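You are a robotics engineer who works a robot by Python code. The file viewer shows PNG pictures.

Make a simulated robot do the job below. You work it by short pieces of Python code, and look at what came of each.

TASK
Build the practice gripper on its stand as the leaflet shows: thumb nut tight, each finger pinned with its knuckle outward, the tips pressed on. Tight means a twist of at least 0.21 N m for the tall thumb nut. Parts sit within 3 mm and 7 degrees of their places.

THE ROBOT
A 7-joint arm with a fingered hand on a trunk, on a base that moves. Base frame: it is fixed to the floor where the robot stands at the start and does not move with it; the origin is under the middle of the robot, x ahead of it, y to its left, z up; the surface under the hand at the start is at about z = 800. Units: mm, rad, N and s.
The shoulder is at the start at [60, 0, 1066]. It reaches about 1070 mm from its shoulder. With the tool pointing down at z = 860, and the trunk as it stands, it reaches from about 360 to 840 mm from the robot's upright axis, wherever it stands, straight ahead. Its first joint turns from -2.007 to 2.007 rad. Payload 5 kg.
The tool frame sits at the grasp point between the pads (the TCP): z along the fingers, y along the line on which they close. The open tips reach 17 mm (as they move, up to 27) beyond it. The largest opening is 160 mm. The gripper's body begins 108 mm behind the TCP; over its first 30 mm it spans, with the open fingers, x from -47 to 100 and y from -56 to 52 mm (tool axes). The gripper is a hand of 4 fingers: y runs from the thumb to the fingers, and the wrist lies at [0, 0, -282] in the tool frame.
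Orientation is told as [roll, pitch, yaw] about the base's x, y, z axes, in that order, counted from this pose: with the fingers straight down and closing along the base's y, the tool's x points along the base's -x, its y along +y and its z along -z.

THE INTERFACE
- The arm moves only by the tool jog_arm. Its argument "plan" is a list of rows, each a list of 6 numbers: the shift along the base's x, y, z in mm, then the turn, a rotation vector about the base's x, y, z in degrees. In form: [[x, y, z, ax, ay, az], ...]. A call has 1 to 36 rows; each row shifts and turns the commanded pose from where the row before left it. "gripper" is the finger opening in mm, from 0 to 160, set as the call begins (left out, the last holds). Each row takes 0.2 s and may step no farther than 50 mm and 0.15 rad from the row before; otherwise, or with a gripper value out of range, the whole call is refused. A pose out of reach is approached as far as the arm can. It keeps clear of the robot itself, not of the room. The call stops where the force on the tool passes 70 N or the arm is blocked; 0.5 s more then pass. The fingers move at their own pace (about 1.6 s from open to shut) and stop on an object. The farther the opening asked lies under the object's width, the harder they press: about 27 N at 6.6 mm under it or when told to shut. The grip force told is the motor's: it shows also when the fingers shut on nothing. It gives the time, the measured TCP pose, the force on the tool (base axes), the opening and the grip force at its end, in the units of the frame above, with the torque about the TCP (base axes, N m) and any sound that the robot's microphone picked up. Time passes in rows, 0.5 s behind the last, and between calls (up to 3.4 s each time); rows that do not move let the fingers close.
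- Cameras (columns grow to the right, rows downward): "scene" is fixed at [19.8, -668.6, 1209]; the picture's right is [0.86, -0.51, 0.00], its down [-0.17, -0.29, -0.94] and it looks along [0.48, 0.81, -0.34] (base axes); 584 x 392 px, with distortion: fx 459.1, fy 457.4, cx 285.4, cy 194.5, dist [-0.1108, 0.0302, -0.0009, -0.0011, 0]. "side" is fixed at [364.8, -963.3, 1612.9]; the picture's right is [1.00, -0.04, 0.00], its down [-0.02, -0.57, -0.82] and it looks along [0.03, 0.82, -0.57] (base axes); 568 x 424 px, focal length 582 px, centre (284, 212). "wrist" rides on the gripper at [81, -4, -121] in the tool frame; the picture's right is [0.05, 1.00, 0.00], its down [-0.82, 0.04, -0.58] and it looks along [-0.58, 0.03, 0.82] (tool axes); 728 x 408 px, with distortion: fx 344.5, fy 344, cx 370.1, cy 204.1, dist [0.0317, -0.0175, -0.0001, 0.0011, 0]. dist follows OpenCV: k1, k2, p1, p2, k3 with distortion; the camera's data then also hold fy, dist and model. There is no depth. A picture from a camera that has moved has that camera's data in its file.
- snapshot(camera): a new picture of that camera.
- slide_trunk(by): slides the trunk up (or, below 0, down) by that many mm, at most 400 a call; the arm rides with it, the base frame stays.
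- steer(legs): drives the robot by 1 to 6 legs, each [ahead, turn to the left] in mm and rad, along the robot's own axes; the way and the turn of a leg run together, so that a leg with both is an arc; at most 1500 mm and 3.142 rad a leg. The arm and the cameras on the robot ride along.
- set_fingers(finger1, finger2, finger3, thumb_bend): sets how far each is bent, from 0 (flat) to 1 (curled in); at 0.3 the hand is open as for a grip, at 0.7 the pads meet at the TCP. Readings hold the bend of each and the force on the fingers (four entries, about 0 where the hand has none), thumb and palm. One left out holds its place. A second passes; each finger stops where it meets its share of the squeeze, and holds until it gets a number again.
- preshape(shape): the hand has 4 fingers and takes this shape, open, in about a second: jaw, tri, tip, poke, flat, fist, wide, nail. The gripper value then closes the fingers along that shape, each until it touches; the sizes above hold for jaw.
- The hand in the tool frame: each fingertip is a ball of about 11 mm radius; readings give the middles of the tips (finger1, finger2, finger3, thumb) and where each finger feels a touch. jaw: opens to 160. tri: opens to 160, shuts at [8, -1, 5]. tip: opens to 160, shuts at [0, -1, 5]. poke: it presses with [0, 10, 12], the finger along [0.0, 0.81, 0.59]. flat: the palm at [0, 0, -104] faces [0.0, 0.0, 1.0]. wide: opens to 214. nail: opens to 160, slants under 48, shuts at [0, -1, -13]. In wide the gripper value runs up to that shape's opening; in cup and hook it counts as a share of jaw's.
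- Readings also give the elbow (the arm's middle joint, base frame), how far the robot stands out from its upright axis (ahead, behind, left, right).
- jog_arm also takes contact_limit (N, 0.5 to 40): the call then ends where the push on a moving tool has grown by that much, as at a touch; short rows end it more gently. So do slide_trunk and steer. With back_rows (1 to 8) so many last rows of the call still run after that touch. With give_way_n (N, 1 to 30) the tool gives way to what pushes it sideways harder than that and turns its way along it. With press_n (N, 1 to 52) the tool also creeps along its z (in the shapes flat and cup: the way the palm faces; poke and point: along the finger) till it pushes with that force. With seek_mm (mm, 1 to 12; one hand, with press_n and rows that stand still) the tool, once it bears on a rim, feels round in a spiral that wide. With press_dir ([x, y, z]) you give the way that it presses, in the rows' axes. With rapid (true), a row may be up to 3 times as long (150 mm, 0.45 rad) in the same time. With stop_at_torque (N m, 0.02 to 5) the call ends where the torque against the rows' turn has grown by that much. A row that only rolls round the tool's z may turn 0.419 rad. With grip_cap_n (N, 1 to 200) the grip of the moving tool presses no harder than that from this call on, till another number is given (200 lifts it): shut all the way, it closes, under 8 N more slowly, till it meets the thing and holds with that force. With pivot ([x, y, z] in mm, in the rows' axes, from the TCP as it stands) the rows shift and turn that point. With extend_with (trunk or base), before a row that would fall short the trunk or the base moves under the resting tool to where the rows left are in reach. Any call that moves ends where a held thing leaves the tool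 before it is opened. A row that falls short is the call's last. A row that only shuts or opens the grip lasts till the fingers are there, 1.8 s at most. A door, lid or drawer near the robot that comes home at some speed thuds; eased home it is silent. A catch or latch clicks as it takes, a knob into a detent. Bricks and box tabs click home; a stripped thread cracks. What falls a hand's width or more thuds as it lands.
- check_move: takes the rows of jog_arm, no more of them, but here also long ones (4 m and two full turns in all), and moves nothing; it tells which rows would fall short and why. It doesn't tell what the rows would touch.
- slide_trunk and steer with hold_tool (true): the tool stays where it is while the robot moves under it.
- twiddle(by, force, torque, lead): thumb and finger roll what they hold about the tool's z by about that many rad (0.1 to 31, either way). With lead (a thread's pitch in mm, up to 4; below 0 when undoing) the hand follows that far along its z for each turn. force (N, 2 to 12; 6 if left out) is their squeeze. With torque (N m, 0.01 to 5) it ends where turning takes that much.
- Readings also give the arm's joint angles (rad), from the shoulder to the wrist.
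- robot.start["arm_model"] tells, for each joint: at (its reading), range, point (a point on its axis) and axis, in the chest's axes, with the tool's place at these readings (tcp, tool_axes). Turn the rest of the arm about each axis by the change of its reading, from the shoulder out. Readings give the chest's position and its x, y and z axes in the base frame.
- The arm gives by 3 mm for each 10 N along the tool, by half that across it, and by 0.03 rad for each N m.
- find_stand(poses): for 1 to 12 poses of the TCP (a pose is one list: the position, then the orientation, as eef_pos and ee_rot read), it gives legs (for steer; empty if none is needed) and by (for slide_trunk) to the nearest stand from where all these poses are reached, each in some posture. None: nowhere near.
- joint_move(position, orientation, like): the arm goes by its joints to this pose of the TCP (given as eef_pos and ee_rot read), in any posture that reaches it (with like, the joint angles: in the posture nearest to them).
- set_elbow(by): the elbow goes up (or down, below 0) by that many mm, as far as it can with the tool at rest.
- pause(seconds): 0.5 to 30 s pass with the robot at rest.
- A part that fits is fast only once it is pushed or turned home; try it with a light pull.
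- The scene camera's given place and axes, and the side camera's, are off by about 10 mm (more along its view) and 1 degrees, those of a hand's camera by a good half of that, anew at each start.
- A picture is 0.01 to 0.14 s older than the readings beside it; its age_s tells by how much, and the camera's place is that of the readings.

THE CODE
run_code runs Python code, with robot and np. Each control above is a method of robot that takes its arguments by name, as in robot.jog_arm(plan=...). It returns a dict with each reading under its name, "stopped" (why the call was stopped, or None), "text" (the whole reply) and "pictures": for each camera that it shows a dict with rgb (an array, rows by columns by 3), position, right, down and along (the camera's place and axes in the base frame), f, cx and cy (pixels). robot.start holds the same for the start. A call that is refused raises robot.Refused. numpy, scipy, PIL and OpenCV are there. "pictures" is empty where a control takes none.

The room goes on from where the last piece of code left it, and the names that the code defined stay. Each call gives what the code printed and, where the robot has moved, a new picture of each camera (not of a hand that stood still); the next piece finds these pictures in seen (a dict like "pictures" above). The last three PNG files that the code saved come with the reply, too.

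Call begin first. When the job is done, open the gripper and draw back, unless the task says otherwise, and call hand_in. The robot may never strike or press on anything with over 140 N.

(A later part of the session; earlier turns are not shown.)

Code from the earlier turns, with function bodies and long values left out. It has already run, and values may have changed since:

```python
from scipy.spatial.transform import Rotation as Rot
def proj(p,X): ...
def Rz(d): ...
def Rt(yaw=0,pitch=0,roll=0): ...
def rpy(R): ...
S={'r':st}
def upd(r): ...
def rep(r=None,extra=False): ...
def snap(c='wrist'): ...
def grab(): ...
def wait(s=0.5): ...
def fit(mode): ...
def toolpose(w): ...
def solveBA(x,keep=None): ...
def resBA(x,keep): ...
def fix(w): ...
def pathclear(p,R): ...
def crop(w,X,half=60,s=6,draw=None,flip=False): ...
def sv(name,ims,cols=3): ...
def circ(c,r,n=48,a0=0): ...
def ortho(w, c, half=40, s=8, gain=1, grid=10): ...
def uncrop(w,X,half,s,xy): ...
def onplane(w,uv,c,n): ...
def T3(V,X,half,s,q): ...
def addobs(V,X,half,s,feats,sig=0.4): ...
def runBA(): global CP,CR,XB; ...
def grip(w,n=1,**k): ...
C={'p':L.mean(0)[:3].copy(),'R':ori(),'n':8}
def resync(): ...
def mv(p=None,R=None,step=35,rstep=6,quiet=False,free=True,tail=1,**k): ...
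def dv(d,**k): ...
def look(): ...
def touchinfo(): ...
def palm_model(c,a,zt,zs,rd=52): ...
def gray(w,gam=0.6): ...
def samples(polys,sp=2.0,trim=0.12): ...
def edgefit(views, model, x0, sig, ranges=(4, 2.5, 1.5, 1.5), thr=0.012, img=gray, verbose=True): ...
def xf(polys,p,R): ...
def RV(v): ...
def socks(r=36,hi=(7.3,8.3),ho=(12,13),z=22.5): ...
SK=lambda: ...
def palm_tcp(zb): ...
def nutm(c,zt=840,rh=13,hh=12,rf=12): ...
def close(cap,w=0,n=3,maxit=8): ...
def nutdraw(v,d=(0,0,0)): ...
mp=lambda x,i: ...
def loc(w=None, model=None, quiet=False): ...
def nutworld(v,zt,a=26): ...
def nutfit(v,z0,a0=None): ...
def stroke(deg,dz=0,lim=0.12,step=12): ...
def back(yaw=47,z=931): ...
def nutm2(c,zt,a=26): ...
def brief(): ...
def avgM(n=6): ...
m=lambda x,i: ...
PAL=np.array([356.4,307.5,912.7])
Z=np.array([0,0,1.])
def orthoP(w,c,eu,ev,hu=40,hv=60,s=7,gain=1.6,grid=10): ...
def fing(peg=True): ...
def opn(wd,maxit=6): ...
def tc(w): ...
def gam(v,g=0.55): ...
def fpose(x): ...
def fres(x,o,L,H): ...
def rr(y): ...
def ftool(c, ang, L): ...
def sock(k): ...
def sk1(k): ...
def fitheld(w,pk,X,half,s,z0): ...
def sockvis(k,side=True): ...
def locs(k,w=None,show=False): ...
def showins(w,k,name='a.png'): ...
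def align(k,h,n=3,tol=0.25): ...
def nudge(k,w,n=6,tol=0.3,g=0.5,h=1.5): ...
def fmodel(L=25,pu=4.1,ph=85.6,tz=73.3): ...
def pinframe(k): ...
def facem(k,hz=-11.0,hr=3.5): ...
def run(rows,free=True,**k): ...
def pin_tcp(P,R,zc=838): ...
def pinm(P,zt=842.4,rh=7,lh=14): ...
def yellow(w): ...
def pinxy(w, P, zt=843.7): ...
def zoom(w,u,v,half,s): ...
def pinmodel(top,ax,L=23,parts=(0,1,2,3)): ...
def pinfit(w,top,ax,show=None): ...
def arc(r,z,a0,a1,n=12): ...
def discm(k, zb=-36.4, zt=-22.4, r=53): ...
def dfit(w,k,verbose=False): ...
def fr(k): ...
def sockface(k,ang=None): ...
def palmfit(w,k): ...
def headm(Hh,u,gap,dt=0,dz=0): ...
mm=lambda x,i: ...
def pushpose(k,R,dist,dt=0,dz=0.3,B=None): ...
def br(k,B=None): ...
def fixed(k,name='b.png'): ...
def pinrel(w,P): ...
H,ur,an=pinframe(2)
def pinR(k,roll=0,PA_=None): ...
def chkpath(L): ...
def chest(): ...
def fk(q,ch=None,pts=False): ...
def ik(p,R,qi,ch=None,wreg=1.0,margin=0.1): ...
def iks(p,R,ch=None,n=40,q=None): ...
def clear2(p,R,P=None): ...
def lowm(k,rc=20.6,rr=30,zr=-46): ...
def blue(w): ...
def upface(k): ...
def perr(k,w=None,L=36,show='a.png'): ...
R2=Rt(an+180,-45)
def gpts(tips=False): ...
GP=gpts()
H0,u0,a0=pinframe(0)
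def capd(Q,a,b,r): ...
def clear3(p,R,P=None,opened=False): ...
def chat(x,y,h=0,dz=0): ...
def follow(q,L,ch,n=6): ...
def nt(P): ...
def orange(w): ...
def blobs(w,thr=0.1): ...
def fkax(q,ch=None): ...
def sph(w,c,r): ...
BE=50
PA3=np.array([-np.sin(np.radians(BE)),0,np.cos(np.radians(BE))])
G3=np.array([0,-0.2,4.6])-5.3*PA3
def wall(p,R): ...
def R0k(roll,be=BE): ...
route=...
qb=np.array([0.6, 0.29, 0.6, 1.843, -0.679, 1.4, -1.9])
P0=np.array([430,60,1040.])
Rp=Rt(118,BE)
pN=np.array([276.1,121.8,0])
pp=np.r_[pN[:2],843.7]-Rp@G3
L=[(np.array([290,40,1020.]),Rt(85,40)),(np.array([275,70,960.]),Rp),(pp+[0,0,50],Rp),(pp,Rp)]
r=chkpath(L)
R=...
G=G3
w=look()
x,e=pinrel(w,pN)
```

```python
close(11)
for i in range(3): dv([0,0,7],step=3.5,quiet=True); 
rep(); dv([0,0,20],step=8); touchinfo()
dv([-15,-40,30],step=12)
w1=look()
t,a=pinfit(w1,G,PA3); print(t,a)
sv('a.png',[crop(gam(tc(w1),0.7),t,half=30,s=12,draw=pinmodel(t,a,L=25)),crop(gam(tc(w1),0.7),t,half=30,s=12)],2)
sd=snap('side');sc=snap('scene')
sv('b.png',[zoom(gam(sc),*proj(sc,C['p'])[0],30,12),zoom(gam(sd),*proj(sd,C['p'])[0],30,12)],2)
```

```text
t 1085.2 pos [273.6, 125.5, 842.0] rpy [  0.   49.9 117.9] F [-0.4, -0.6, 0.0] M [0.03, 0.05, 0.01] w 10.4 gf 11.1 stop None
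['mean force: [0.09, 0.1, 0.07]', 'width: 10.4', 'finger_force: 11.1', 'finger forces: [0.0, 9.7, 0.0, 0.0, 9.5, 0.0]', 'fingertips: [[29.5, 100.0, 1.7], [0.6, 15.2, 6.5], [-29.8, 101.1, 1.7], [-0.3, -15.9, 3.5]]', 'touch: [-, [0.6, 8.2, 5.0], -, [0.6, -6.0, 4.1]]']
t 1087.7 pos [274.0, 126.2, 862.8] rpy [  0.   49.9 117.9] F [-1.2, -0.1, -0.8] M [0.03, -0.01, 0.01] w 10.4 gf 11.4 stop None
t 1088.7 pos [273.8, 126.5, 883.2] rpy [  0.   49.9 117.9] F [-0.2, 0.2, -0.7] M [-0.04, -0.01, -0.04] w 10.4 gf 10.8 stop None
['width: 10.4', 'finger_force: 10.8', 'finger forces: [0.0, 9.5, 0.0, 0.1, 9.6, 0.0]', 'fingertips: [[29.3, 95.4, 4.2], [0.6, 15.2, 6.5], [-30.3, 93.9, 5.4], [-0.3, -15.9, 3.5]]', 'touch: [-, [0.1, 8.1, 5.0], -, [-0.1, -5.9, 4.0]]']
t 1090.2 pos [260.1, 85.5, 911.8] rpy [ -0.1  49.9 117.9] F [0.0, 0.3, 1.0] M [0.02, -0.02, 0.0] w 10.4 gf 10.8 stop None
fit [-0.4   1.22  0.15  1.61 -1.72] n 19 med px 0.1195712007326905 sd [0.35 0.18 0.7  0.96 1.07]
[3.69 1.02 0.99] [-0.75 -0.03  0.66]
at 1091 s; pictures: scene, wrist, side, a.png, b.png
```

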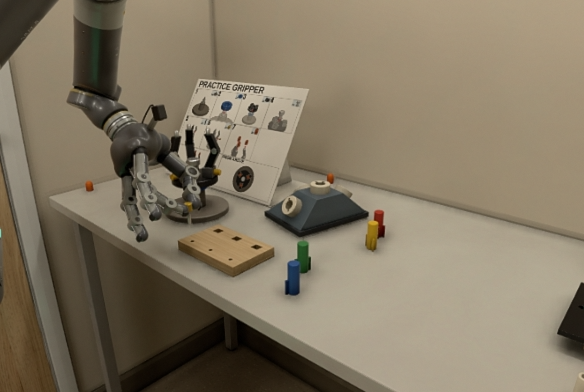

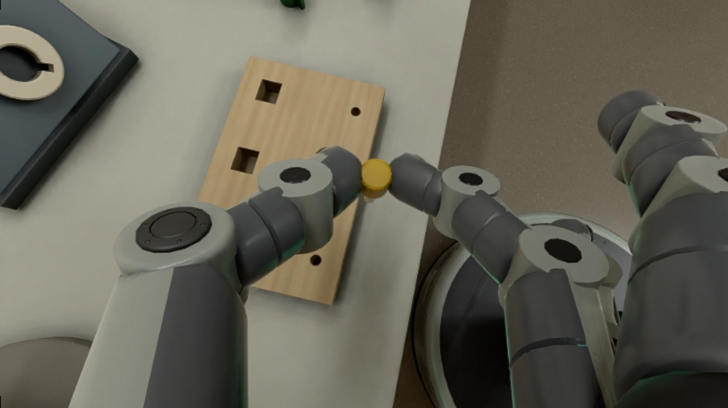

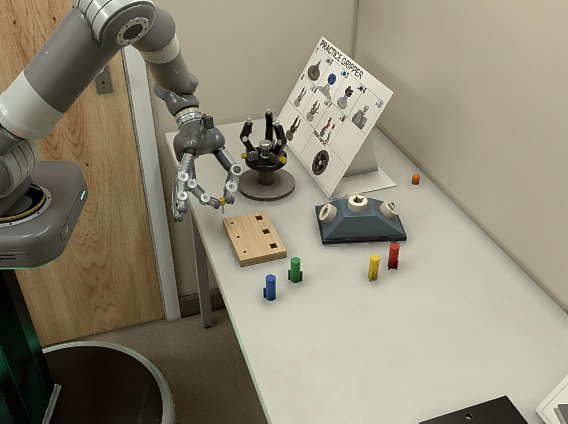

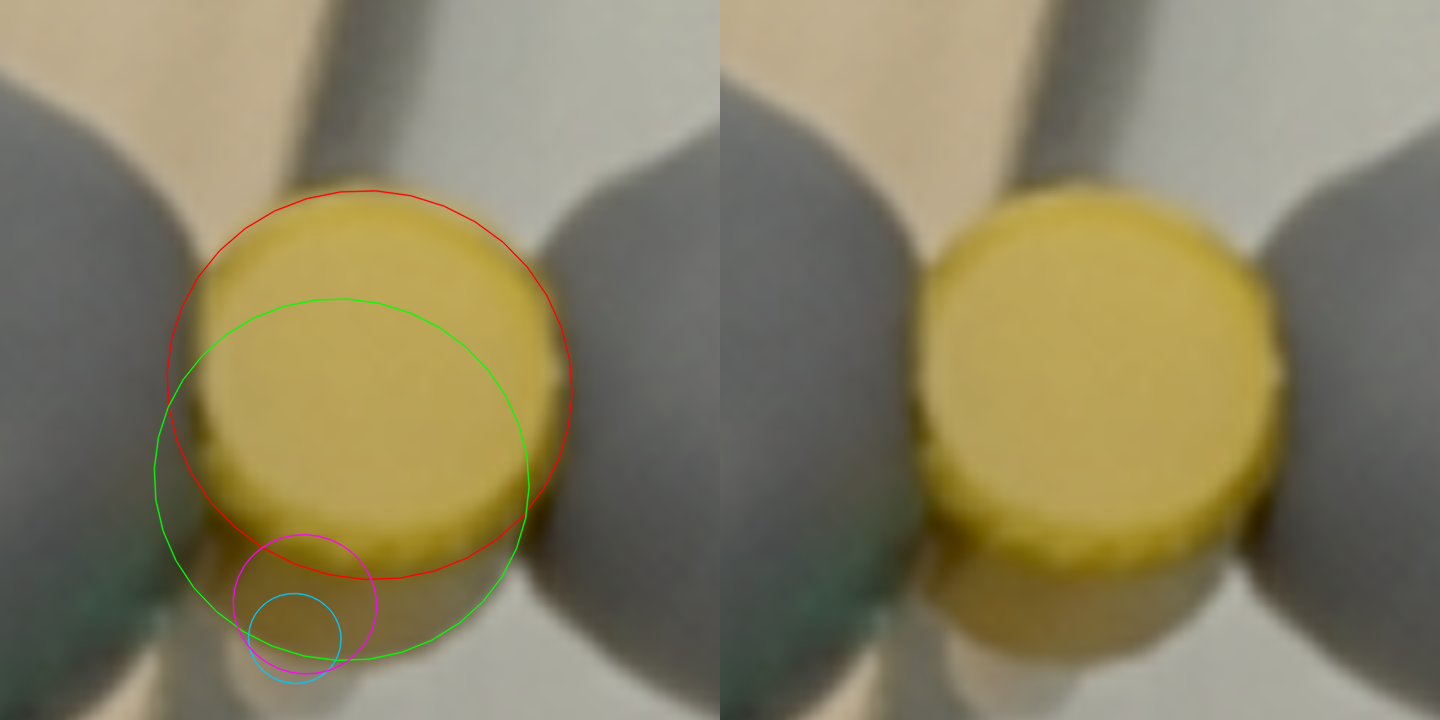

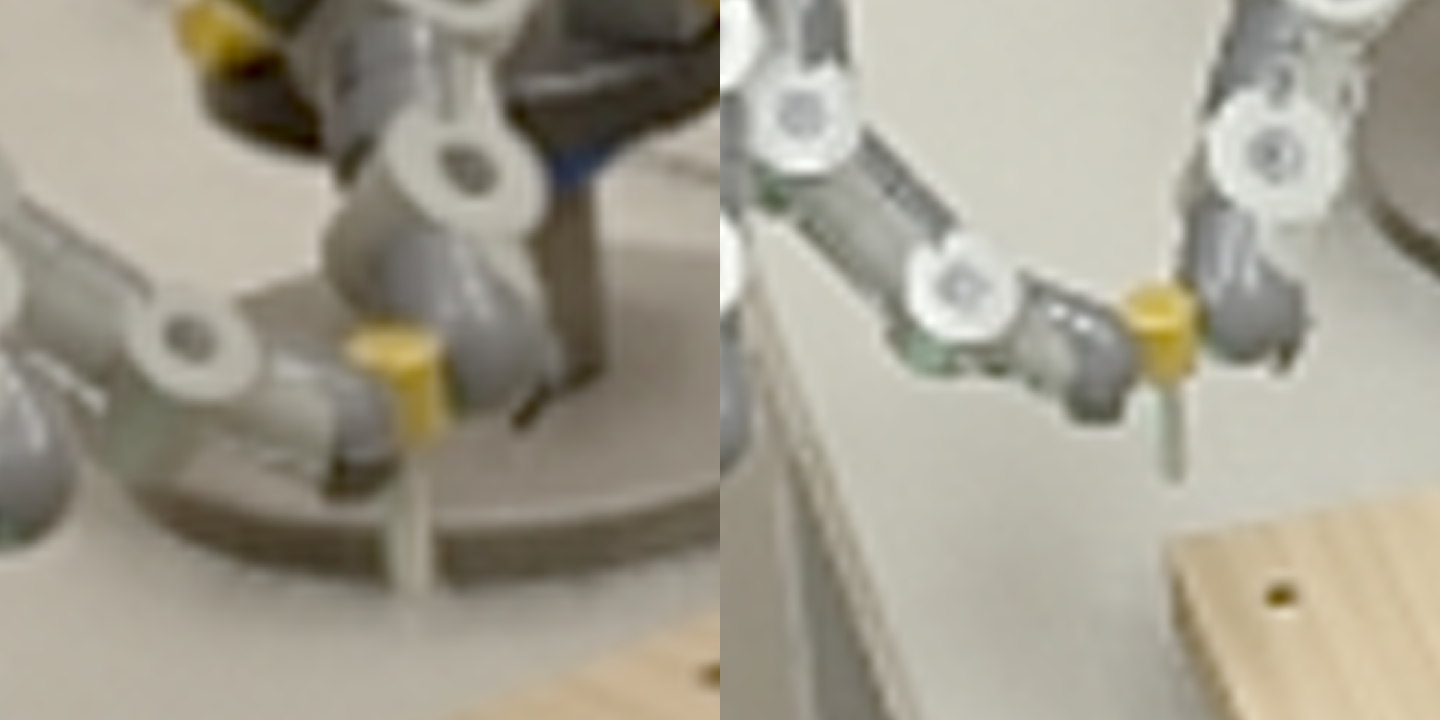

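```python
PT=t.copy(); PA=np.array([-0.765,-0.04,0.643]); PA/=np.linalg.norm(PA)
L=[(np.array([280,30,1000.]),Rt(95,45)),(np.array([290,-30,1100.]),Rt(50,10))]
r=chkpath(L)
if 'every row is in reach' in r['text']:
    for p,R in L: mv(p,R,step=25,rstep=5,quiet=True)
    rep(); upd(robot.steer(legs=[[0,0.5],[205,0]])); resync(); rep(extra=True)
```

```text
5 every row is in reach
fingertips at the last pose, as now bent (base frame): [[198.0, 8.0, 1101.0], [278.0, -21.0, 1094.0], [236.0, 52.0, 1089.0], [302.0, -41.0, 1096.0]]
t 1095.3 pos [289.6, -30.8, 1099.3] rpy [ 0.1 10.1 50.1] F [-1.2, 0.4, -0.6] M [0.01, -0.01, -0.02] w 10.4 gf 11.4 stop None
t 1098.5 pos [419.7, 318.9, 1098.5] rpy [-0.1 10.1 79.9] F [0.8, -0.2, 0.1] M [-0.01, 0.06, 0.02] w 10.4 gf 10.7 stop None
clock: 1098.5
eef_pos: [419.7, 318.9, 1098.5]
ee_rot: [-0.001, 0.176, 1.395]
force: [0.8, -0.2, 0.1]
moment: [-0.01, 0.06, 0.02]
width: 10.4
finger_force: 10.7
shape: tip
bend: [0.27, 0.68, 0.27, 0.68]
finger forces: [0.0, 9.6, 0.1, 0.0, 9.5, 0.0]
fingertips: [[29.3, 95.4, 4.2], [0.6, 15.2, 6.5], [-30.3, 93.9, 5.4], [-0.3, -15.9, 3.5]]
touch: [-, [-0.5, 7.0, 4.8], -, [-0.4, -6.2, 3.4]]
joint angles: [1.178, 0.588, 1.635, 1.763, -1.297, 1.974, -2.538]
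elbow: [221.7, 32.4, 1393.3]
trunk travel left (down, up): [-678.0, 312.0]
robot x, y, heading: [-23.5, 100.9, 0.519]
stands out: [579.0, 302.0, 345.0, 345.0]
chest position: [-24.2, 101.5, 1068.1]
chest axes: [[0.8679, 0.4968, -0.0006], [-0.4968, 0.8679, 0.0], [0.0005, 0.0003, 1.0]]
at 1099 s; pictures: scene, wrist, side
```

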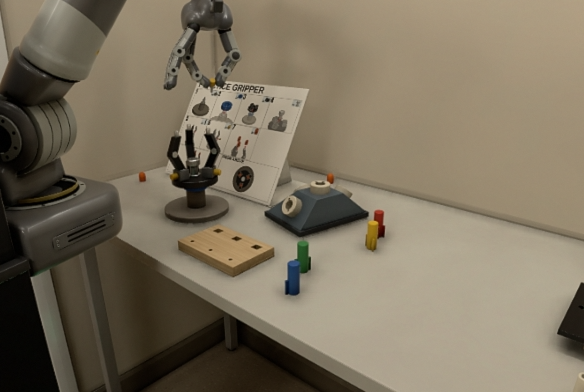

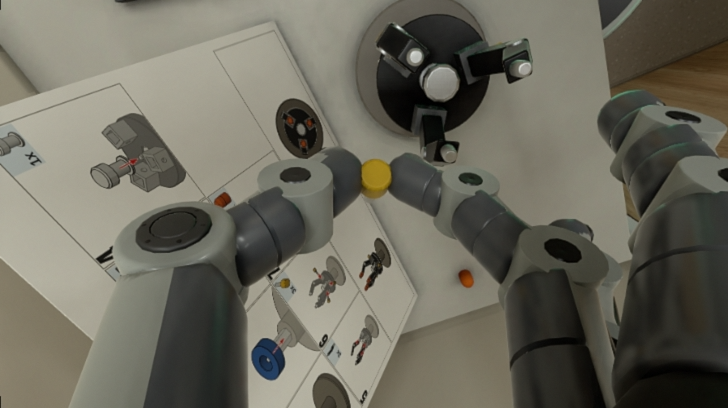

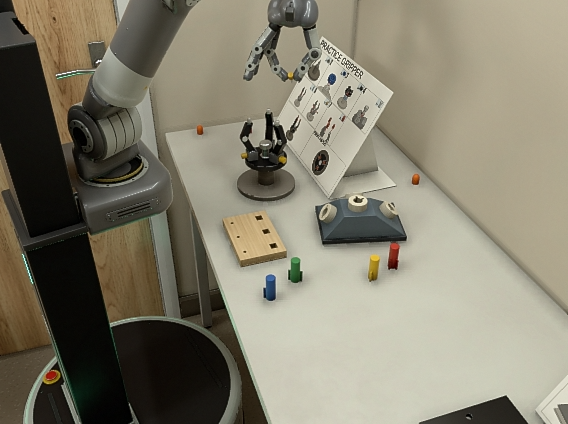

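```python
H,ur,an=pinframe(0); ut=np.cross(Z,ur); R0_=pinR(0,14); print(np.degrees(rpy(R0_)),R0_@PA,-ur,(R0_@[0,1,0]))
route=[(np.array([400,320,1100.]),Rt(20,0)),(np.array([380,360,1100.]),Rt(-50,0)),(H+ur*50+[-15,5,170],Rt(-100,-20)),(H+ur*60+[-5,0,110],R0_),(H+ur*60+[0,0,45],R0_),(H+ur*45,R0_),(H+ur*20,R0_)]
print([(clear3(p,R),wall(p,R),min(clear3(p,R,GP).values())) for p,R in route])
r=chkpath(route)
if 'every row is in reach' in r['text']:
    for p,R in route[:3]: mv(p,R,step=25,rstep=6,quiet=True)
    rep(); print(S['r']['joint angles'],S['r']['elbow'])
    mv(*route[3],step=10,rstep=3,contact_limit=5); print(S['r']['joint angles'],S['r']['elbow'])
```

```text
[  18.3   -39.17 -112.84] [-0.23 -0.97  0.  ] [-0.23 -0.97 -0.  ] [ 0.95 -0.19  0.24]
[({'idle': 175, 'thumb': 200, 'body': 229, 'cam': 306}, 306, 89), ({'idle': 118, 'thumb': 239, 'body': 221, 'cam': 267}, 262, 93), ({'idle': 102, 'thumb': 221, 'body': 174, 'cam': 163}, 125, 89), ({'idle': 69, 'thumb': 172, 'body': 119, 'cam': 94}, 24, 54), ({'idle': 32, 'thumb': 136, 'body': 82, 'cam': 58}, 25, 39), ({'idle': 17, 'thumb': 120, 'body': 66, 'cam': 42}, 38, 30), ({'idle': 27, 'thumb': 131, 'body': 77, 'cam': 53}, 60, 14)]
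16 every row is in reach
fingertips at the last pose, as now bent (base frame): [[471.0, 376.0, 903.0], [386.0, 368.0, 901.0], [452.0, 333.0, 940.0], [357.0, 375.0, 895.0]]
t 1106.6 pos [363.3, 408.1, 1069.9] rpy [ -0.1 -20.1 -99.9] F [-0.8, -0.1, -0.4] M [-0.01, -0.01, -0.02] w 10.4 gf 11.0 stop None
[0.534, 0.401, 1.052, 1.688, -1.098, 1.957, 0.66] [198.7, 159.2, 1417.3]
t 1109.5 pos [376.6, 414.1, 1010.7] rpy [  18.1  -38.9 -112.8] F [-0.1, -0.6, 0.6] M [0.04, 0.04, -0.01] w 10.4 gf 11.3 stop None
[0.113, 0.623, 0.77, 1.616, -1.531, 2.26, 0.801] [247.8, 256.1, 1369.5]
at 1110 s; pictures: scene, wrist, side
```

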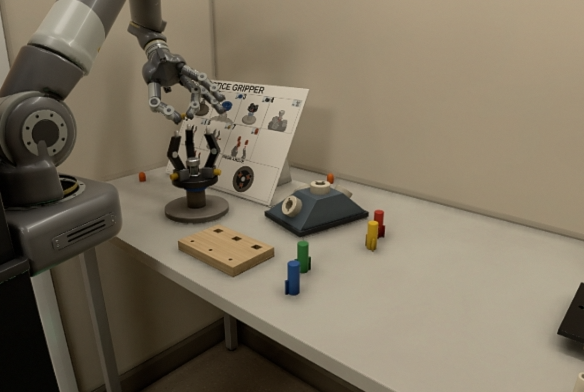

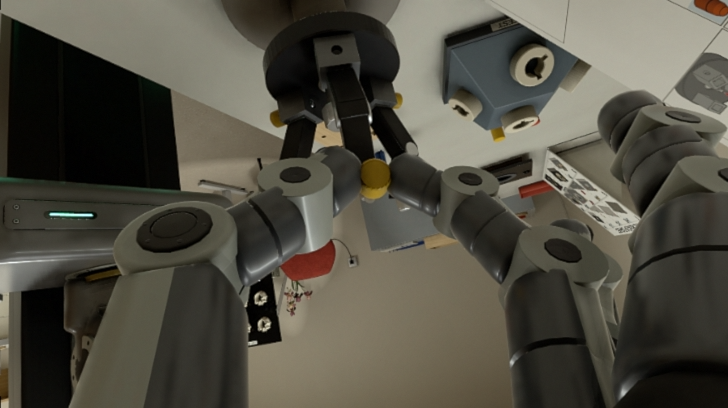

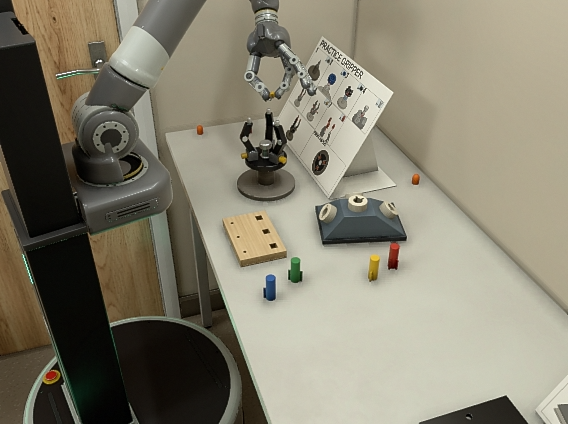

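```python
mv(H+ur*62+[0,0,80],R0_,step=8,contact_limit=3,quiet=True)
mv(H+ur*62+[0,0,42],R0_,step=6,tail=2,contact_limit=3)
wa=look(); d,pa=palmfit(wa,0); print(d,pa)
sv('a.png',[crop(gam(wa,0.5),H,half=90,s=5,draw=xf(discm(0)+facem(0,-10.1,3.9),PAL+d,Rz(pa)),flip=True),crop(gam(tc(wa),0.5),PT,half=30,s=15,draw=pinmodel(PT,PA,L=28),flip=True)],2)
```

```text
t 1113.6 pos [380.3, 414.7, 942.5] rpy [  18.3  -39.1 -112.9] F [0.2, 0.4, 0.5] M [-0.02, -0.02, -0.01] w 10.4 gf 11.2 stop None
fit [-0.4   1.03 -0.2  -0.38] n 42 med px 0.1243699250300832 sd [0.25 0.06 0.17 0.13]
[-1.09 -0.15 -0.2 ] 76.2156523502146
at 1114 s; pictures: scene, wrist, side, a.png
```

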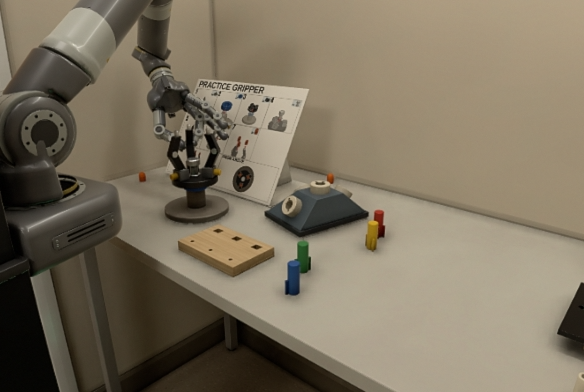

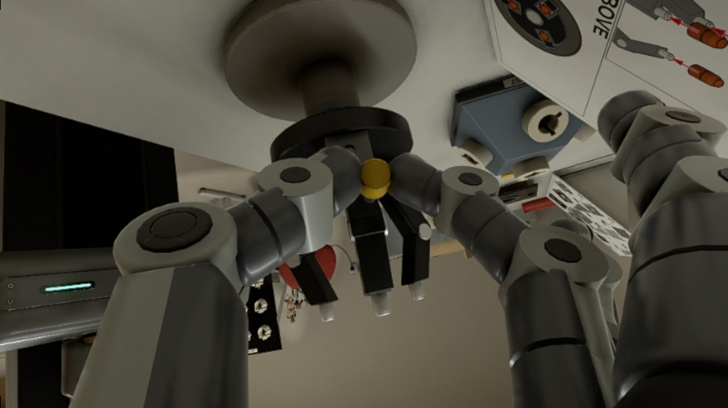

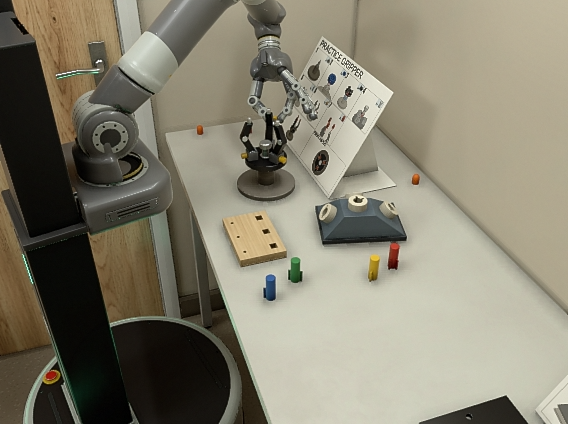

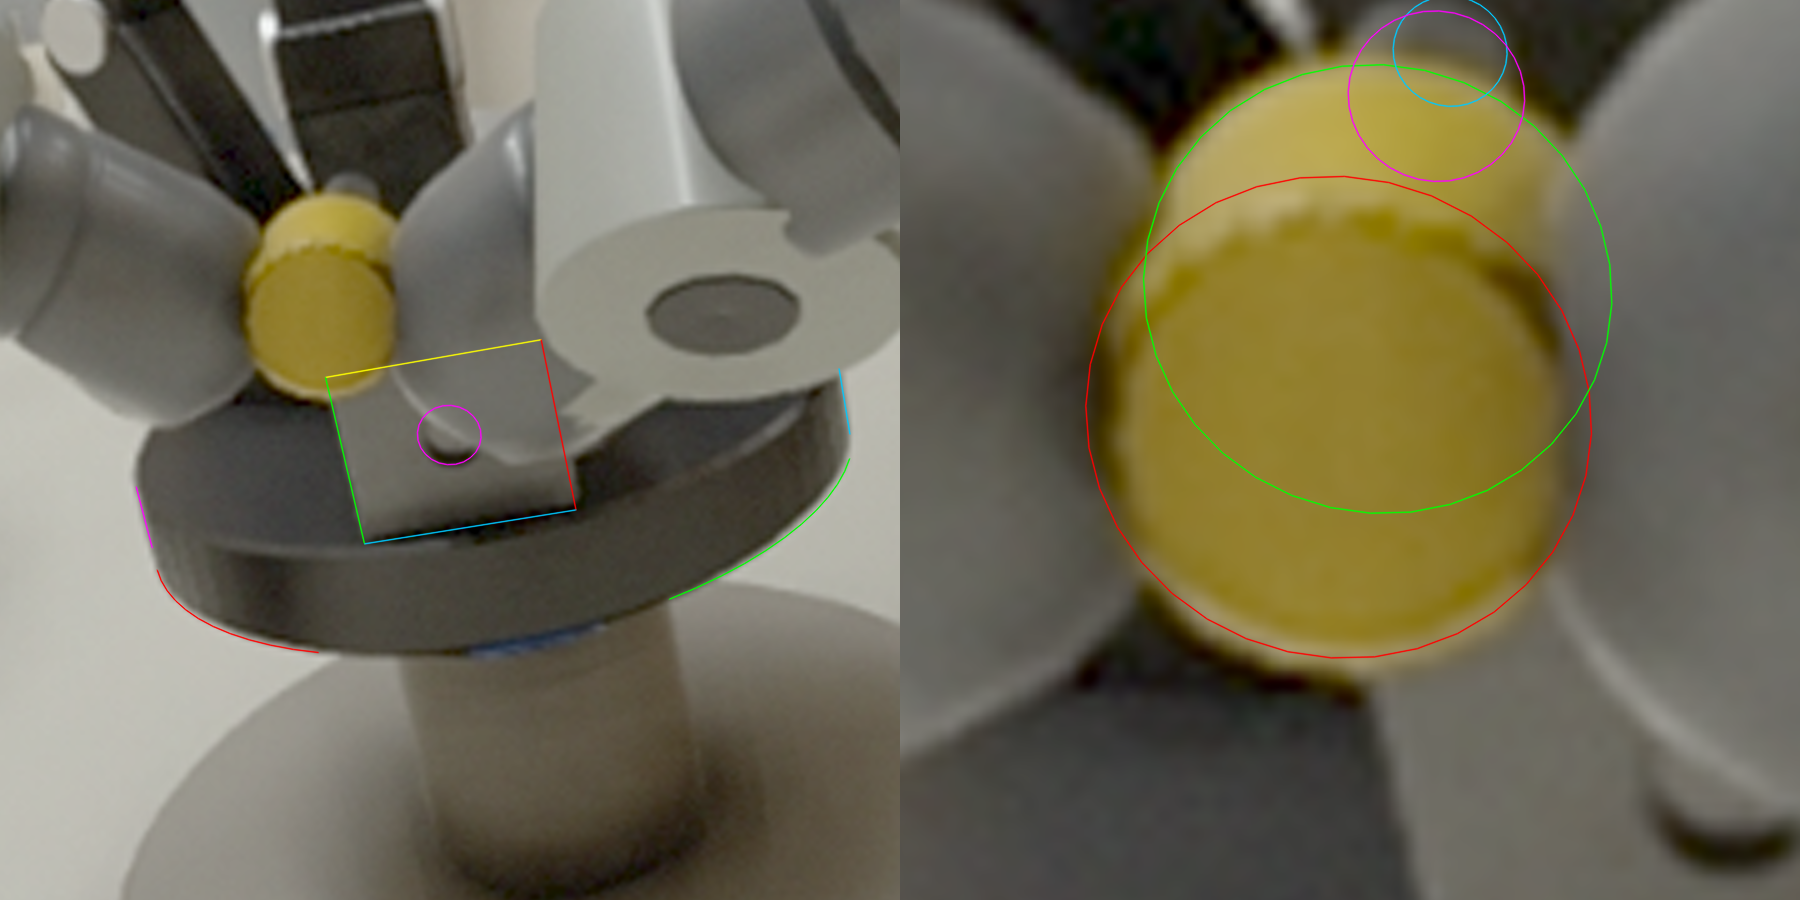

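```python
PA=np.array([-0.765,-0.024,0.643]); PA/=np.linalg.norm(PA); R0_=pinR(0,14)
hole=H+0.7*ut+0.6*Z
mv(H+ur*56+[0,0,20],R0_,step=6,contact_limit=3,quiet=True)
mv(hole+ur*11-R0_@(PT+36*PA),R0_,step=4,tail=2,contact_limit=3)
w=perr(0)
```

```text
t 1117.3 pos [375.7, 398.7, 904.9] rpy [  18.3  -39.1 -113.9] F [-0.1, 0.3, -0.1] M [-0.01, -0.02, 0.01] w 10.4 gf 11.0 stop None
fit [-0.21 -0.55] n 17 med px 0.11373935419376478 sd [0.06 0.09]
tip err (rad,tan,z) [10.3   0.72  1.06] axis tan,z deg [0.2 0.2]
at 1118 s; pictures: scene, wrist, side, a.png
```

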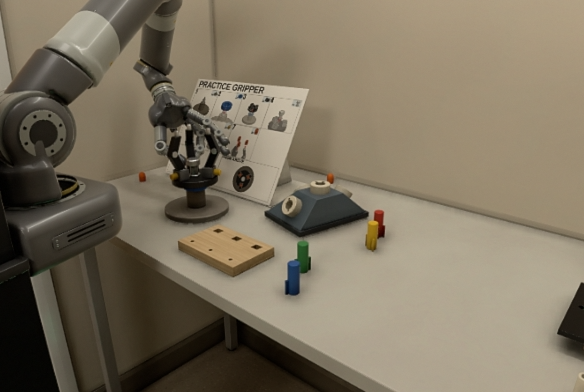

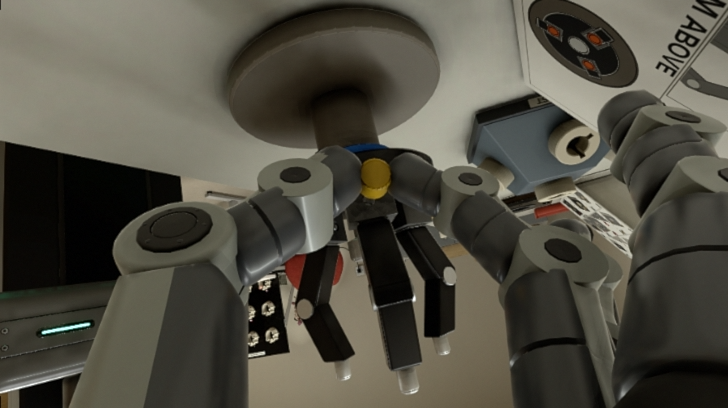

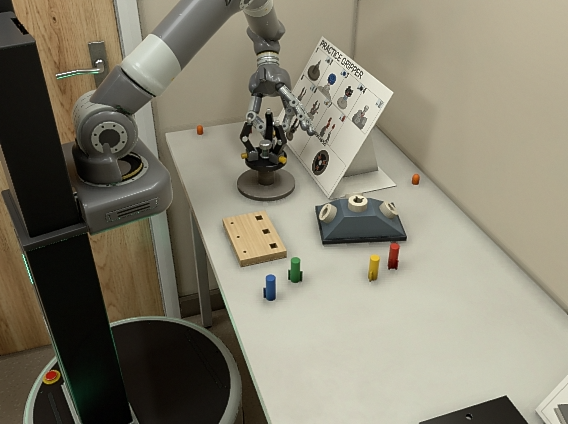

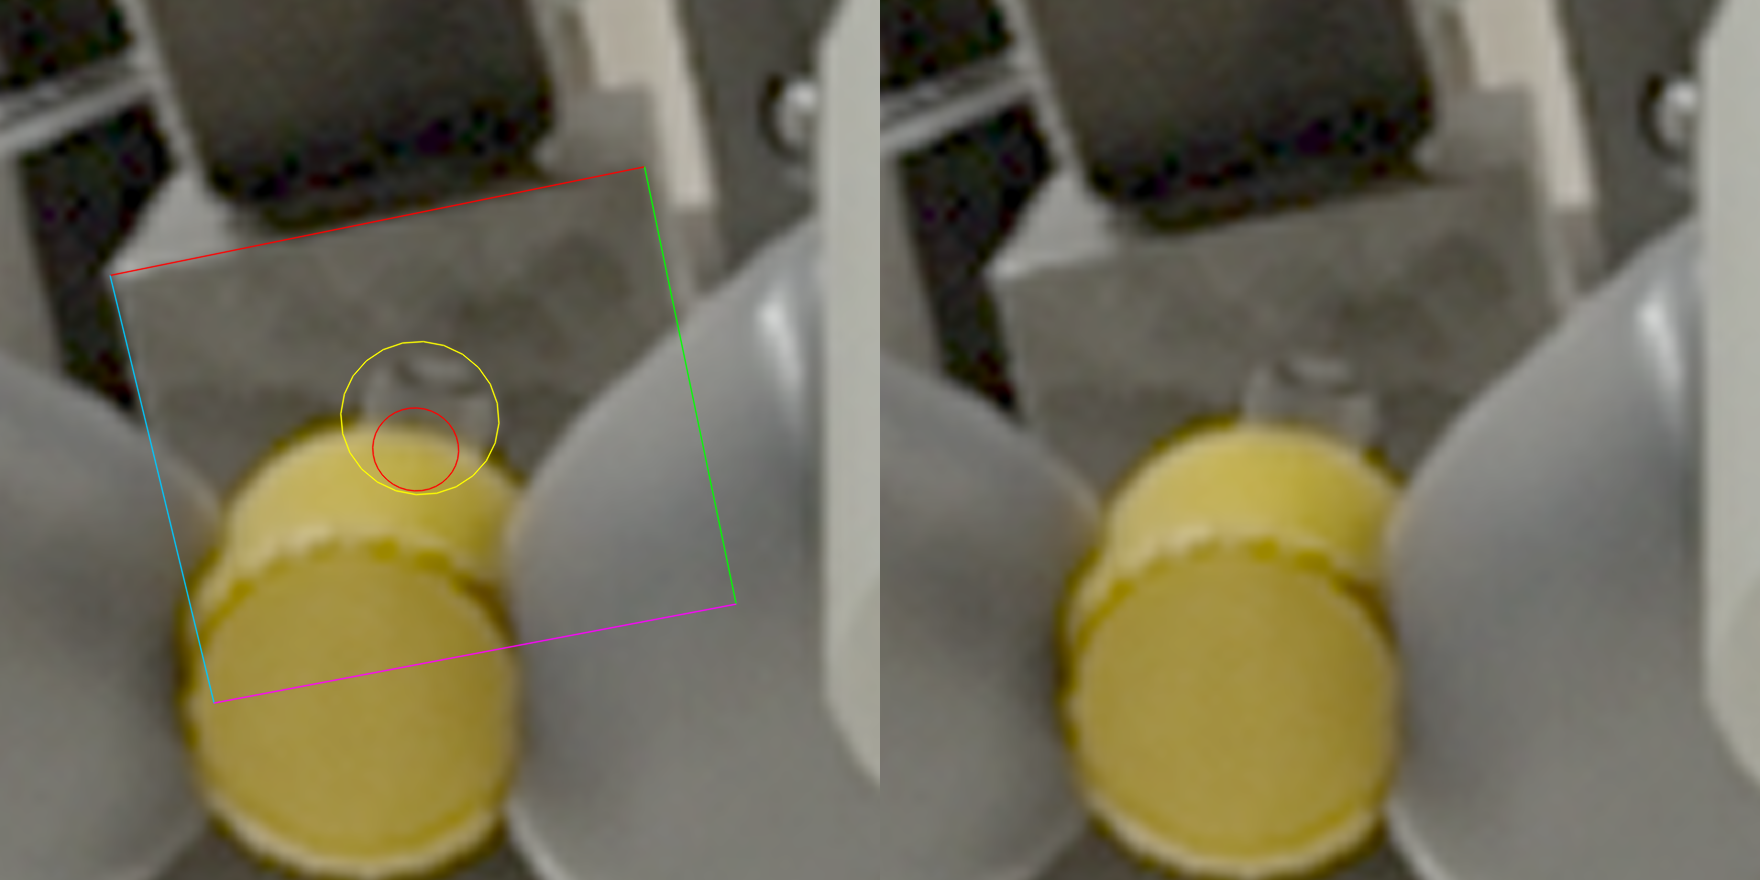

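```python
dv(-0.4*ut-0.8*Z-ur*4,step=2,tail=1,quiet=True); fr(0)
w=perr(0,show='b.png')
for i in range(4):
    r=run([list(-ur*1.2)+[0,0,0]]*4,contact_limit=2.5,free=False); fr(0)
    if r['stopped']: break
touchinfo()
w=perr(0)
```

```text
tip [ 7.1 -0.7  1.8] F(rad,tan,z) [-0.9  0.1 -0.4] None 9.6 9.6
fit [-0.65  0.26] n 17 med px 0.2206695439515916 sd [0.07 0.1 ]
tip err (rad,tan,z) [ 7.03 -0.21  0.56] axis tan,z deg [0.1 0.2]
tip [2.3 0.4 0.8] F(rad,tan,z) [-1.4  0.9  0.1] None 9.6 9.5
tip [-3.   0.1  0.2] F(rad,tan,z) [-0.1 -1.9  0.7] None 8.8 7.9
tip [-7.9 -0.7  0.1] F(rad,tan,z) [ 0.1 -1.7 -0.2] None 9.5 9.1
tip [-12.3  -1.1  -0.1] F(rad,tan,z) [ 0.4 -2.3  0.2] None 10.6 7.9
['width: 9.4', 'finger_force: 10.8', 'finger forces: [0.1, 10.6, 0.1, 0.1, 7.9, 0.1]', 'fingertips: [[29.3, 95.4, 4.2], [0.3, 14.2, 4.7], [-30.3, 93.9, 5.4], [-0.1, -14.5, 2.7]]', 'touch: [-, [-0.4, 6.4, 4.8], -, [-0.3, -7.6, 2.9]]']
fit [-0.53 -0.92] n 9 med px 0.24812004719926786 sd [0.09 0.12]
tip err (rad,tan,z) [-13.34   0.66   0.57] axis tan,z deg [0.  0.2]
at 1124 s; pictures: scene, wrist, side, b.png, a.png
```

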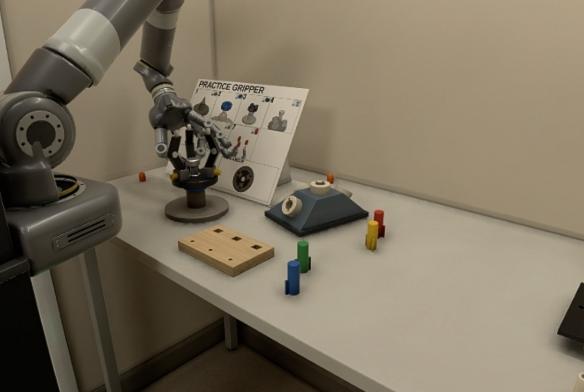

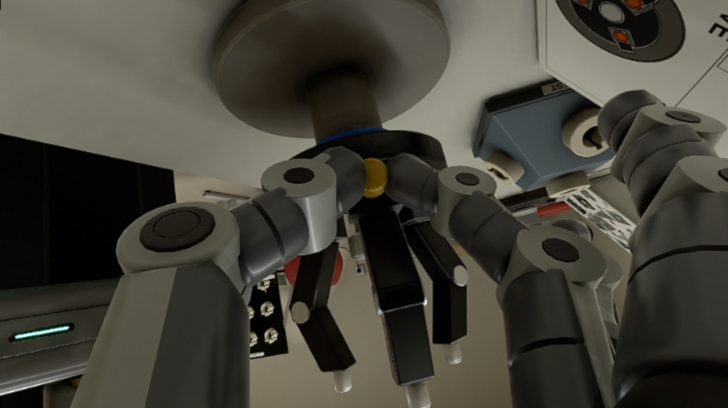

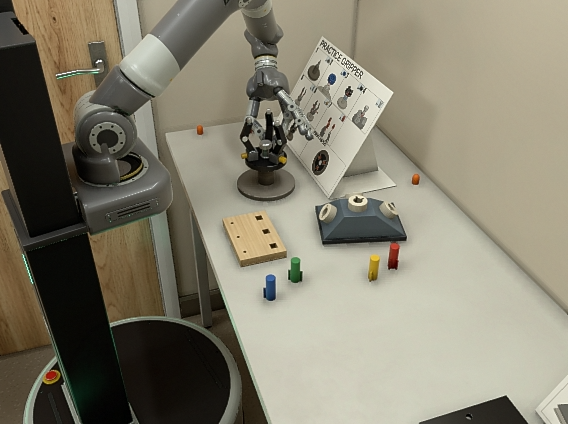

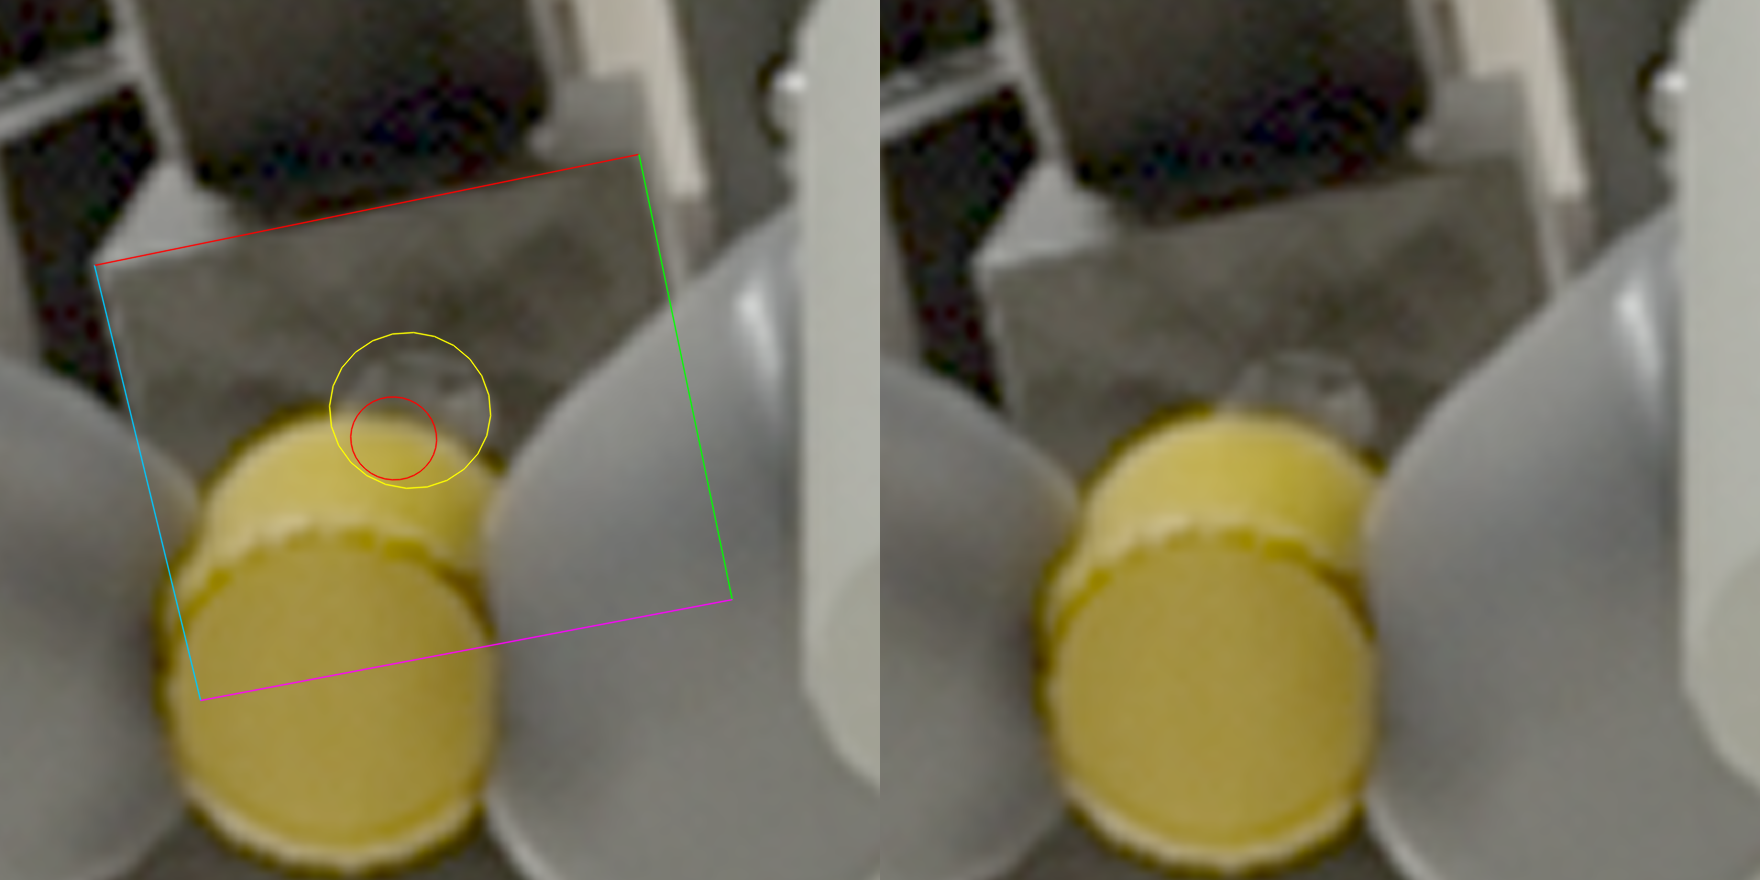

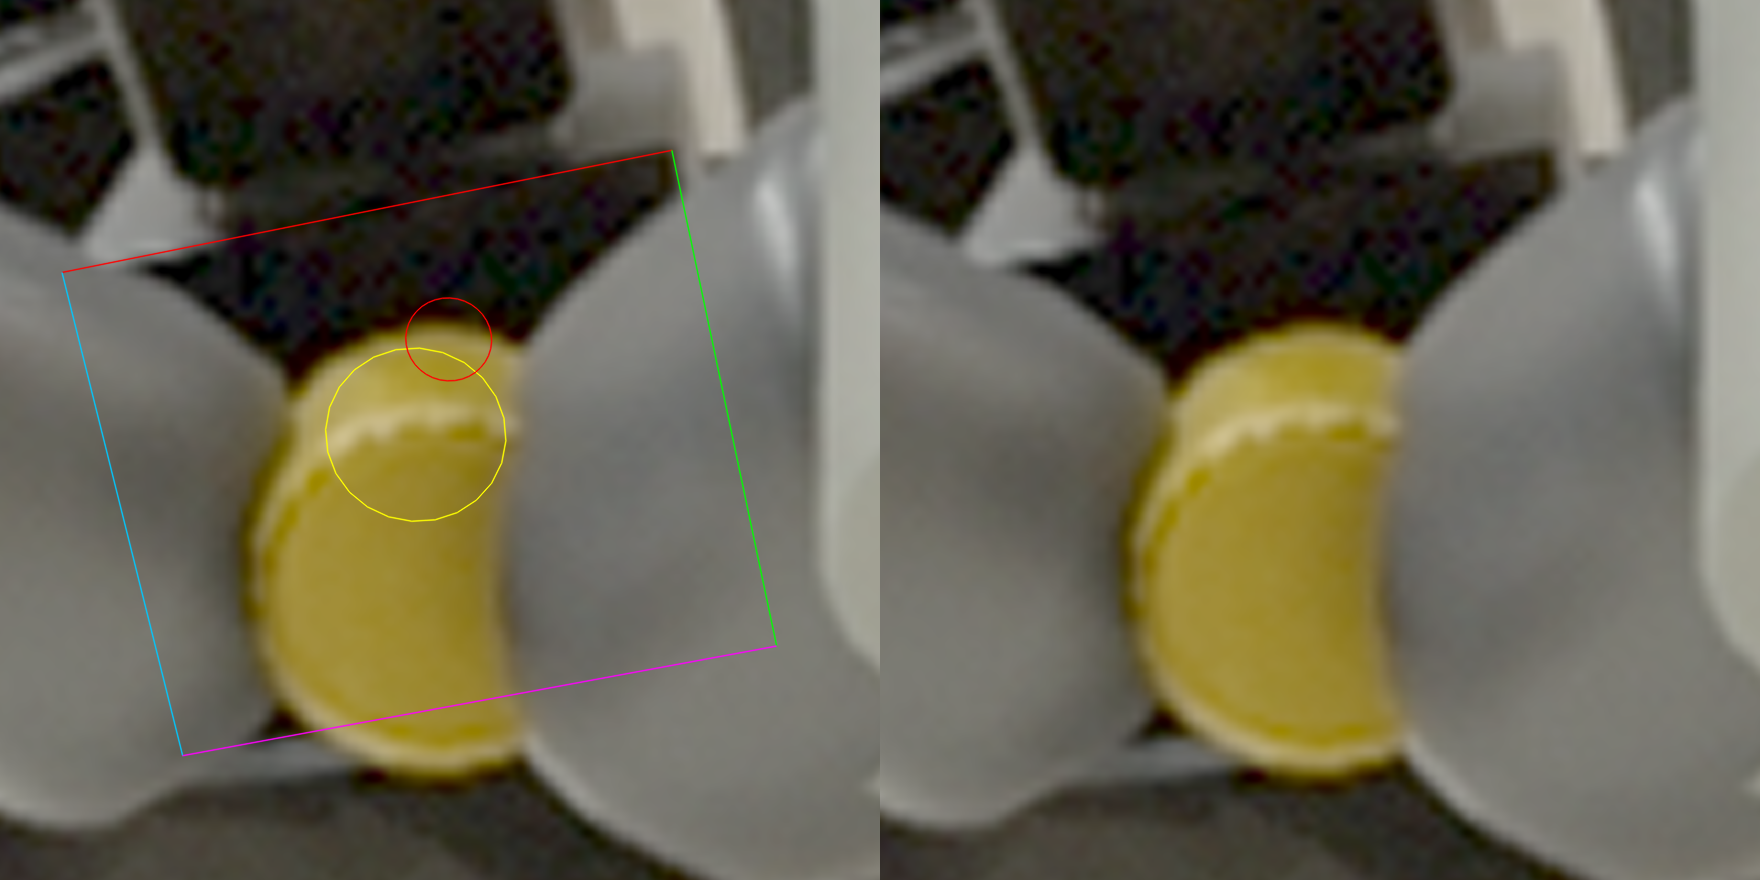

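```python
opn(25); resync()
dv(ur*14,step=3.5,contact_limit=3); dv(ur*14+[0,0,14]+6*ut,step=5,contact_limit=3)
w=look(); d,pa=palmfit(w,0); print(d,pa)
sv('a.png',[crop(gam(w,0.5),H,half=70,s=6,draw=xf(facem(0,-10.1,3.9),PAL+d,Rz(pa))+headm(H+d+0.9*Z,ur,10),flip=True)],1)
FB=np.array(S['r']['fingertips'][1]); print(FB)
Rq=R0k(10)
print([(clear3(p,Rq,opened=True),wall(p,Rq)) for p in (pushpose(0,Rq,48,0,14,FB),pushpose(0,Rq,46,0,3,FB),pushpose(0,Rq,26,0,3,FB))])
```

```text
t 1126.4 pos [371.1, 375.2, 905.1] rpy [  18.4  -39.1 -114. ] F [0.2, 0.4, -0.4] M [-0.01, -0.03, 0.01] w 23.0 gf 0.0 stop None
['mean force: [0.41, -0.09, 0.16]', 'width: 23.0', 'finger_force: 0.0', 'finger forces: [0.0, 0.1, 0.0, 0.0, 0.0, 0.0]', 'fingertips: [[30.1, 122.1, -12.9], [-0.7, 22.4, 6.8], [-30.5, 125.0, -14.7], [0.0, -25.4, 4.0]]']
t 1127.9 pos [373.0, 389.1, 905.5] rpy [  18.4  -39.1 -114. ] F [1.1, 0.1, 0.4] M [0.0, 0.0, -0.02] w 23.4 gf 0.1 stop None
t 1129.3 pos [371.7, 404.3, 919.5] rpy [  18.3  -39.1 -114. ] F [-0.1, 0.1, -0.6] M [-0.03, 0.03, -0.01] w 23.4 gf 0.0 stop None
fit [-1.49 -0.59 -0.44  0.66] n 37 med px 0.2556958596398342 sd [0.43 0.16 0.16 0.17]
[ 0.22 -1.59 -0.44] 77.25508149905187
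[-0.7 22.4  6.8]
[({'idle': 18, 'thumb': 141, 'body': 81, 'cam': 59}, 31), ({'idle': 14, 'thumb': 136, 'body': 76, 'cam': 54}, 33), ({'idle': 23, 'thumb': 145, 'body': 85, 'cam': 63}, 50)]
at 1130 s; pictures: scene, wrist, side, a.png
```

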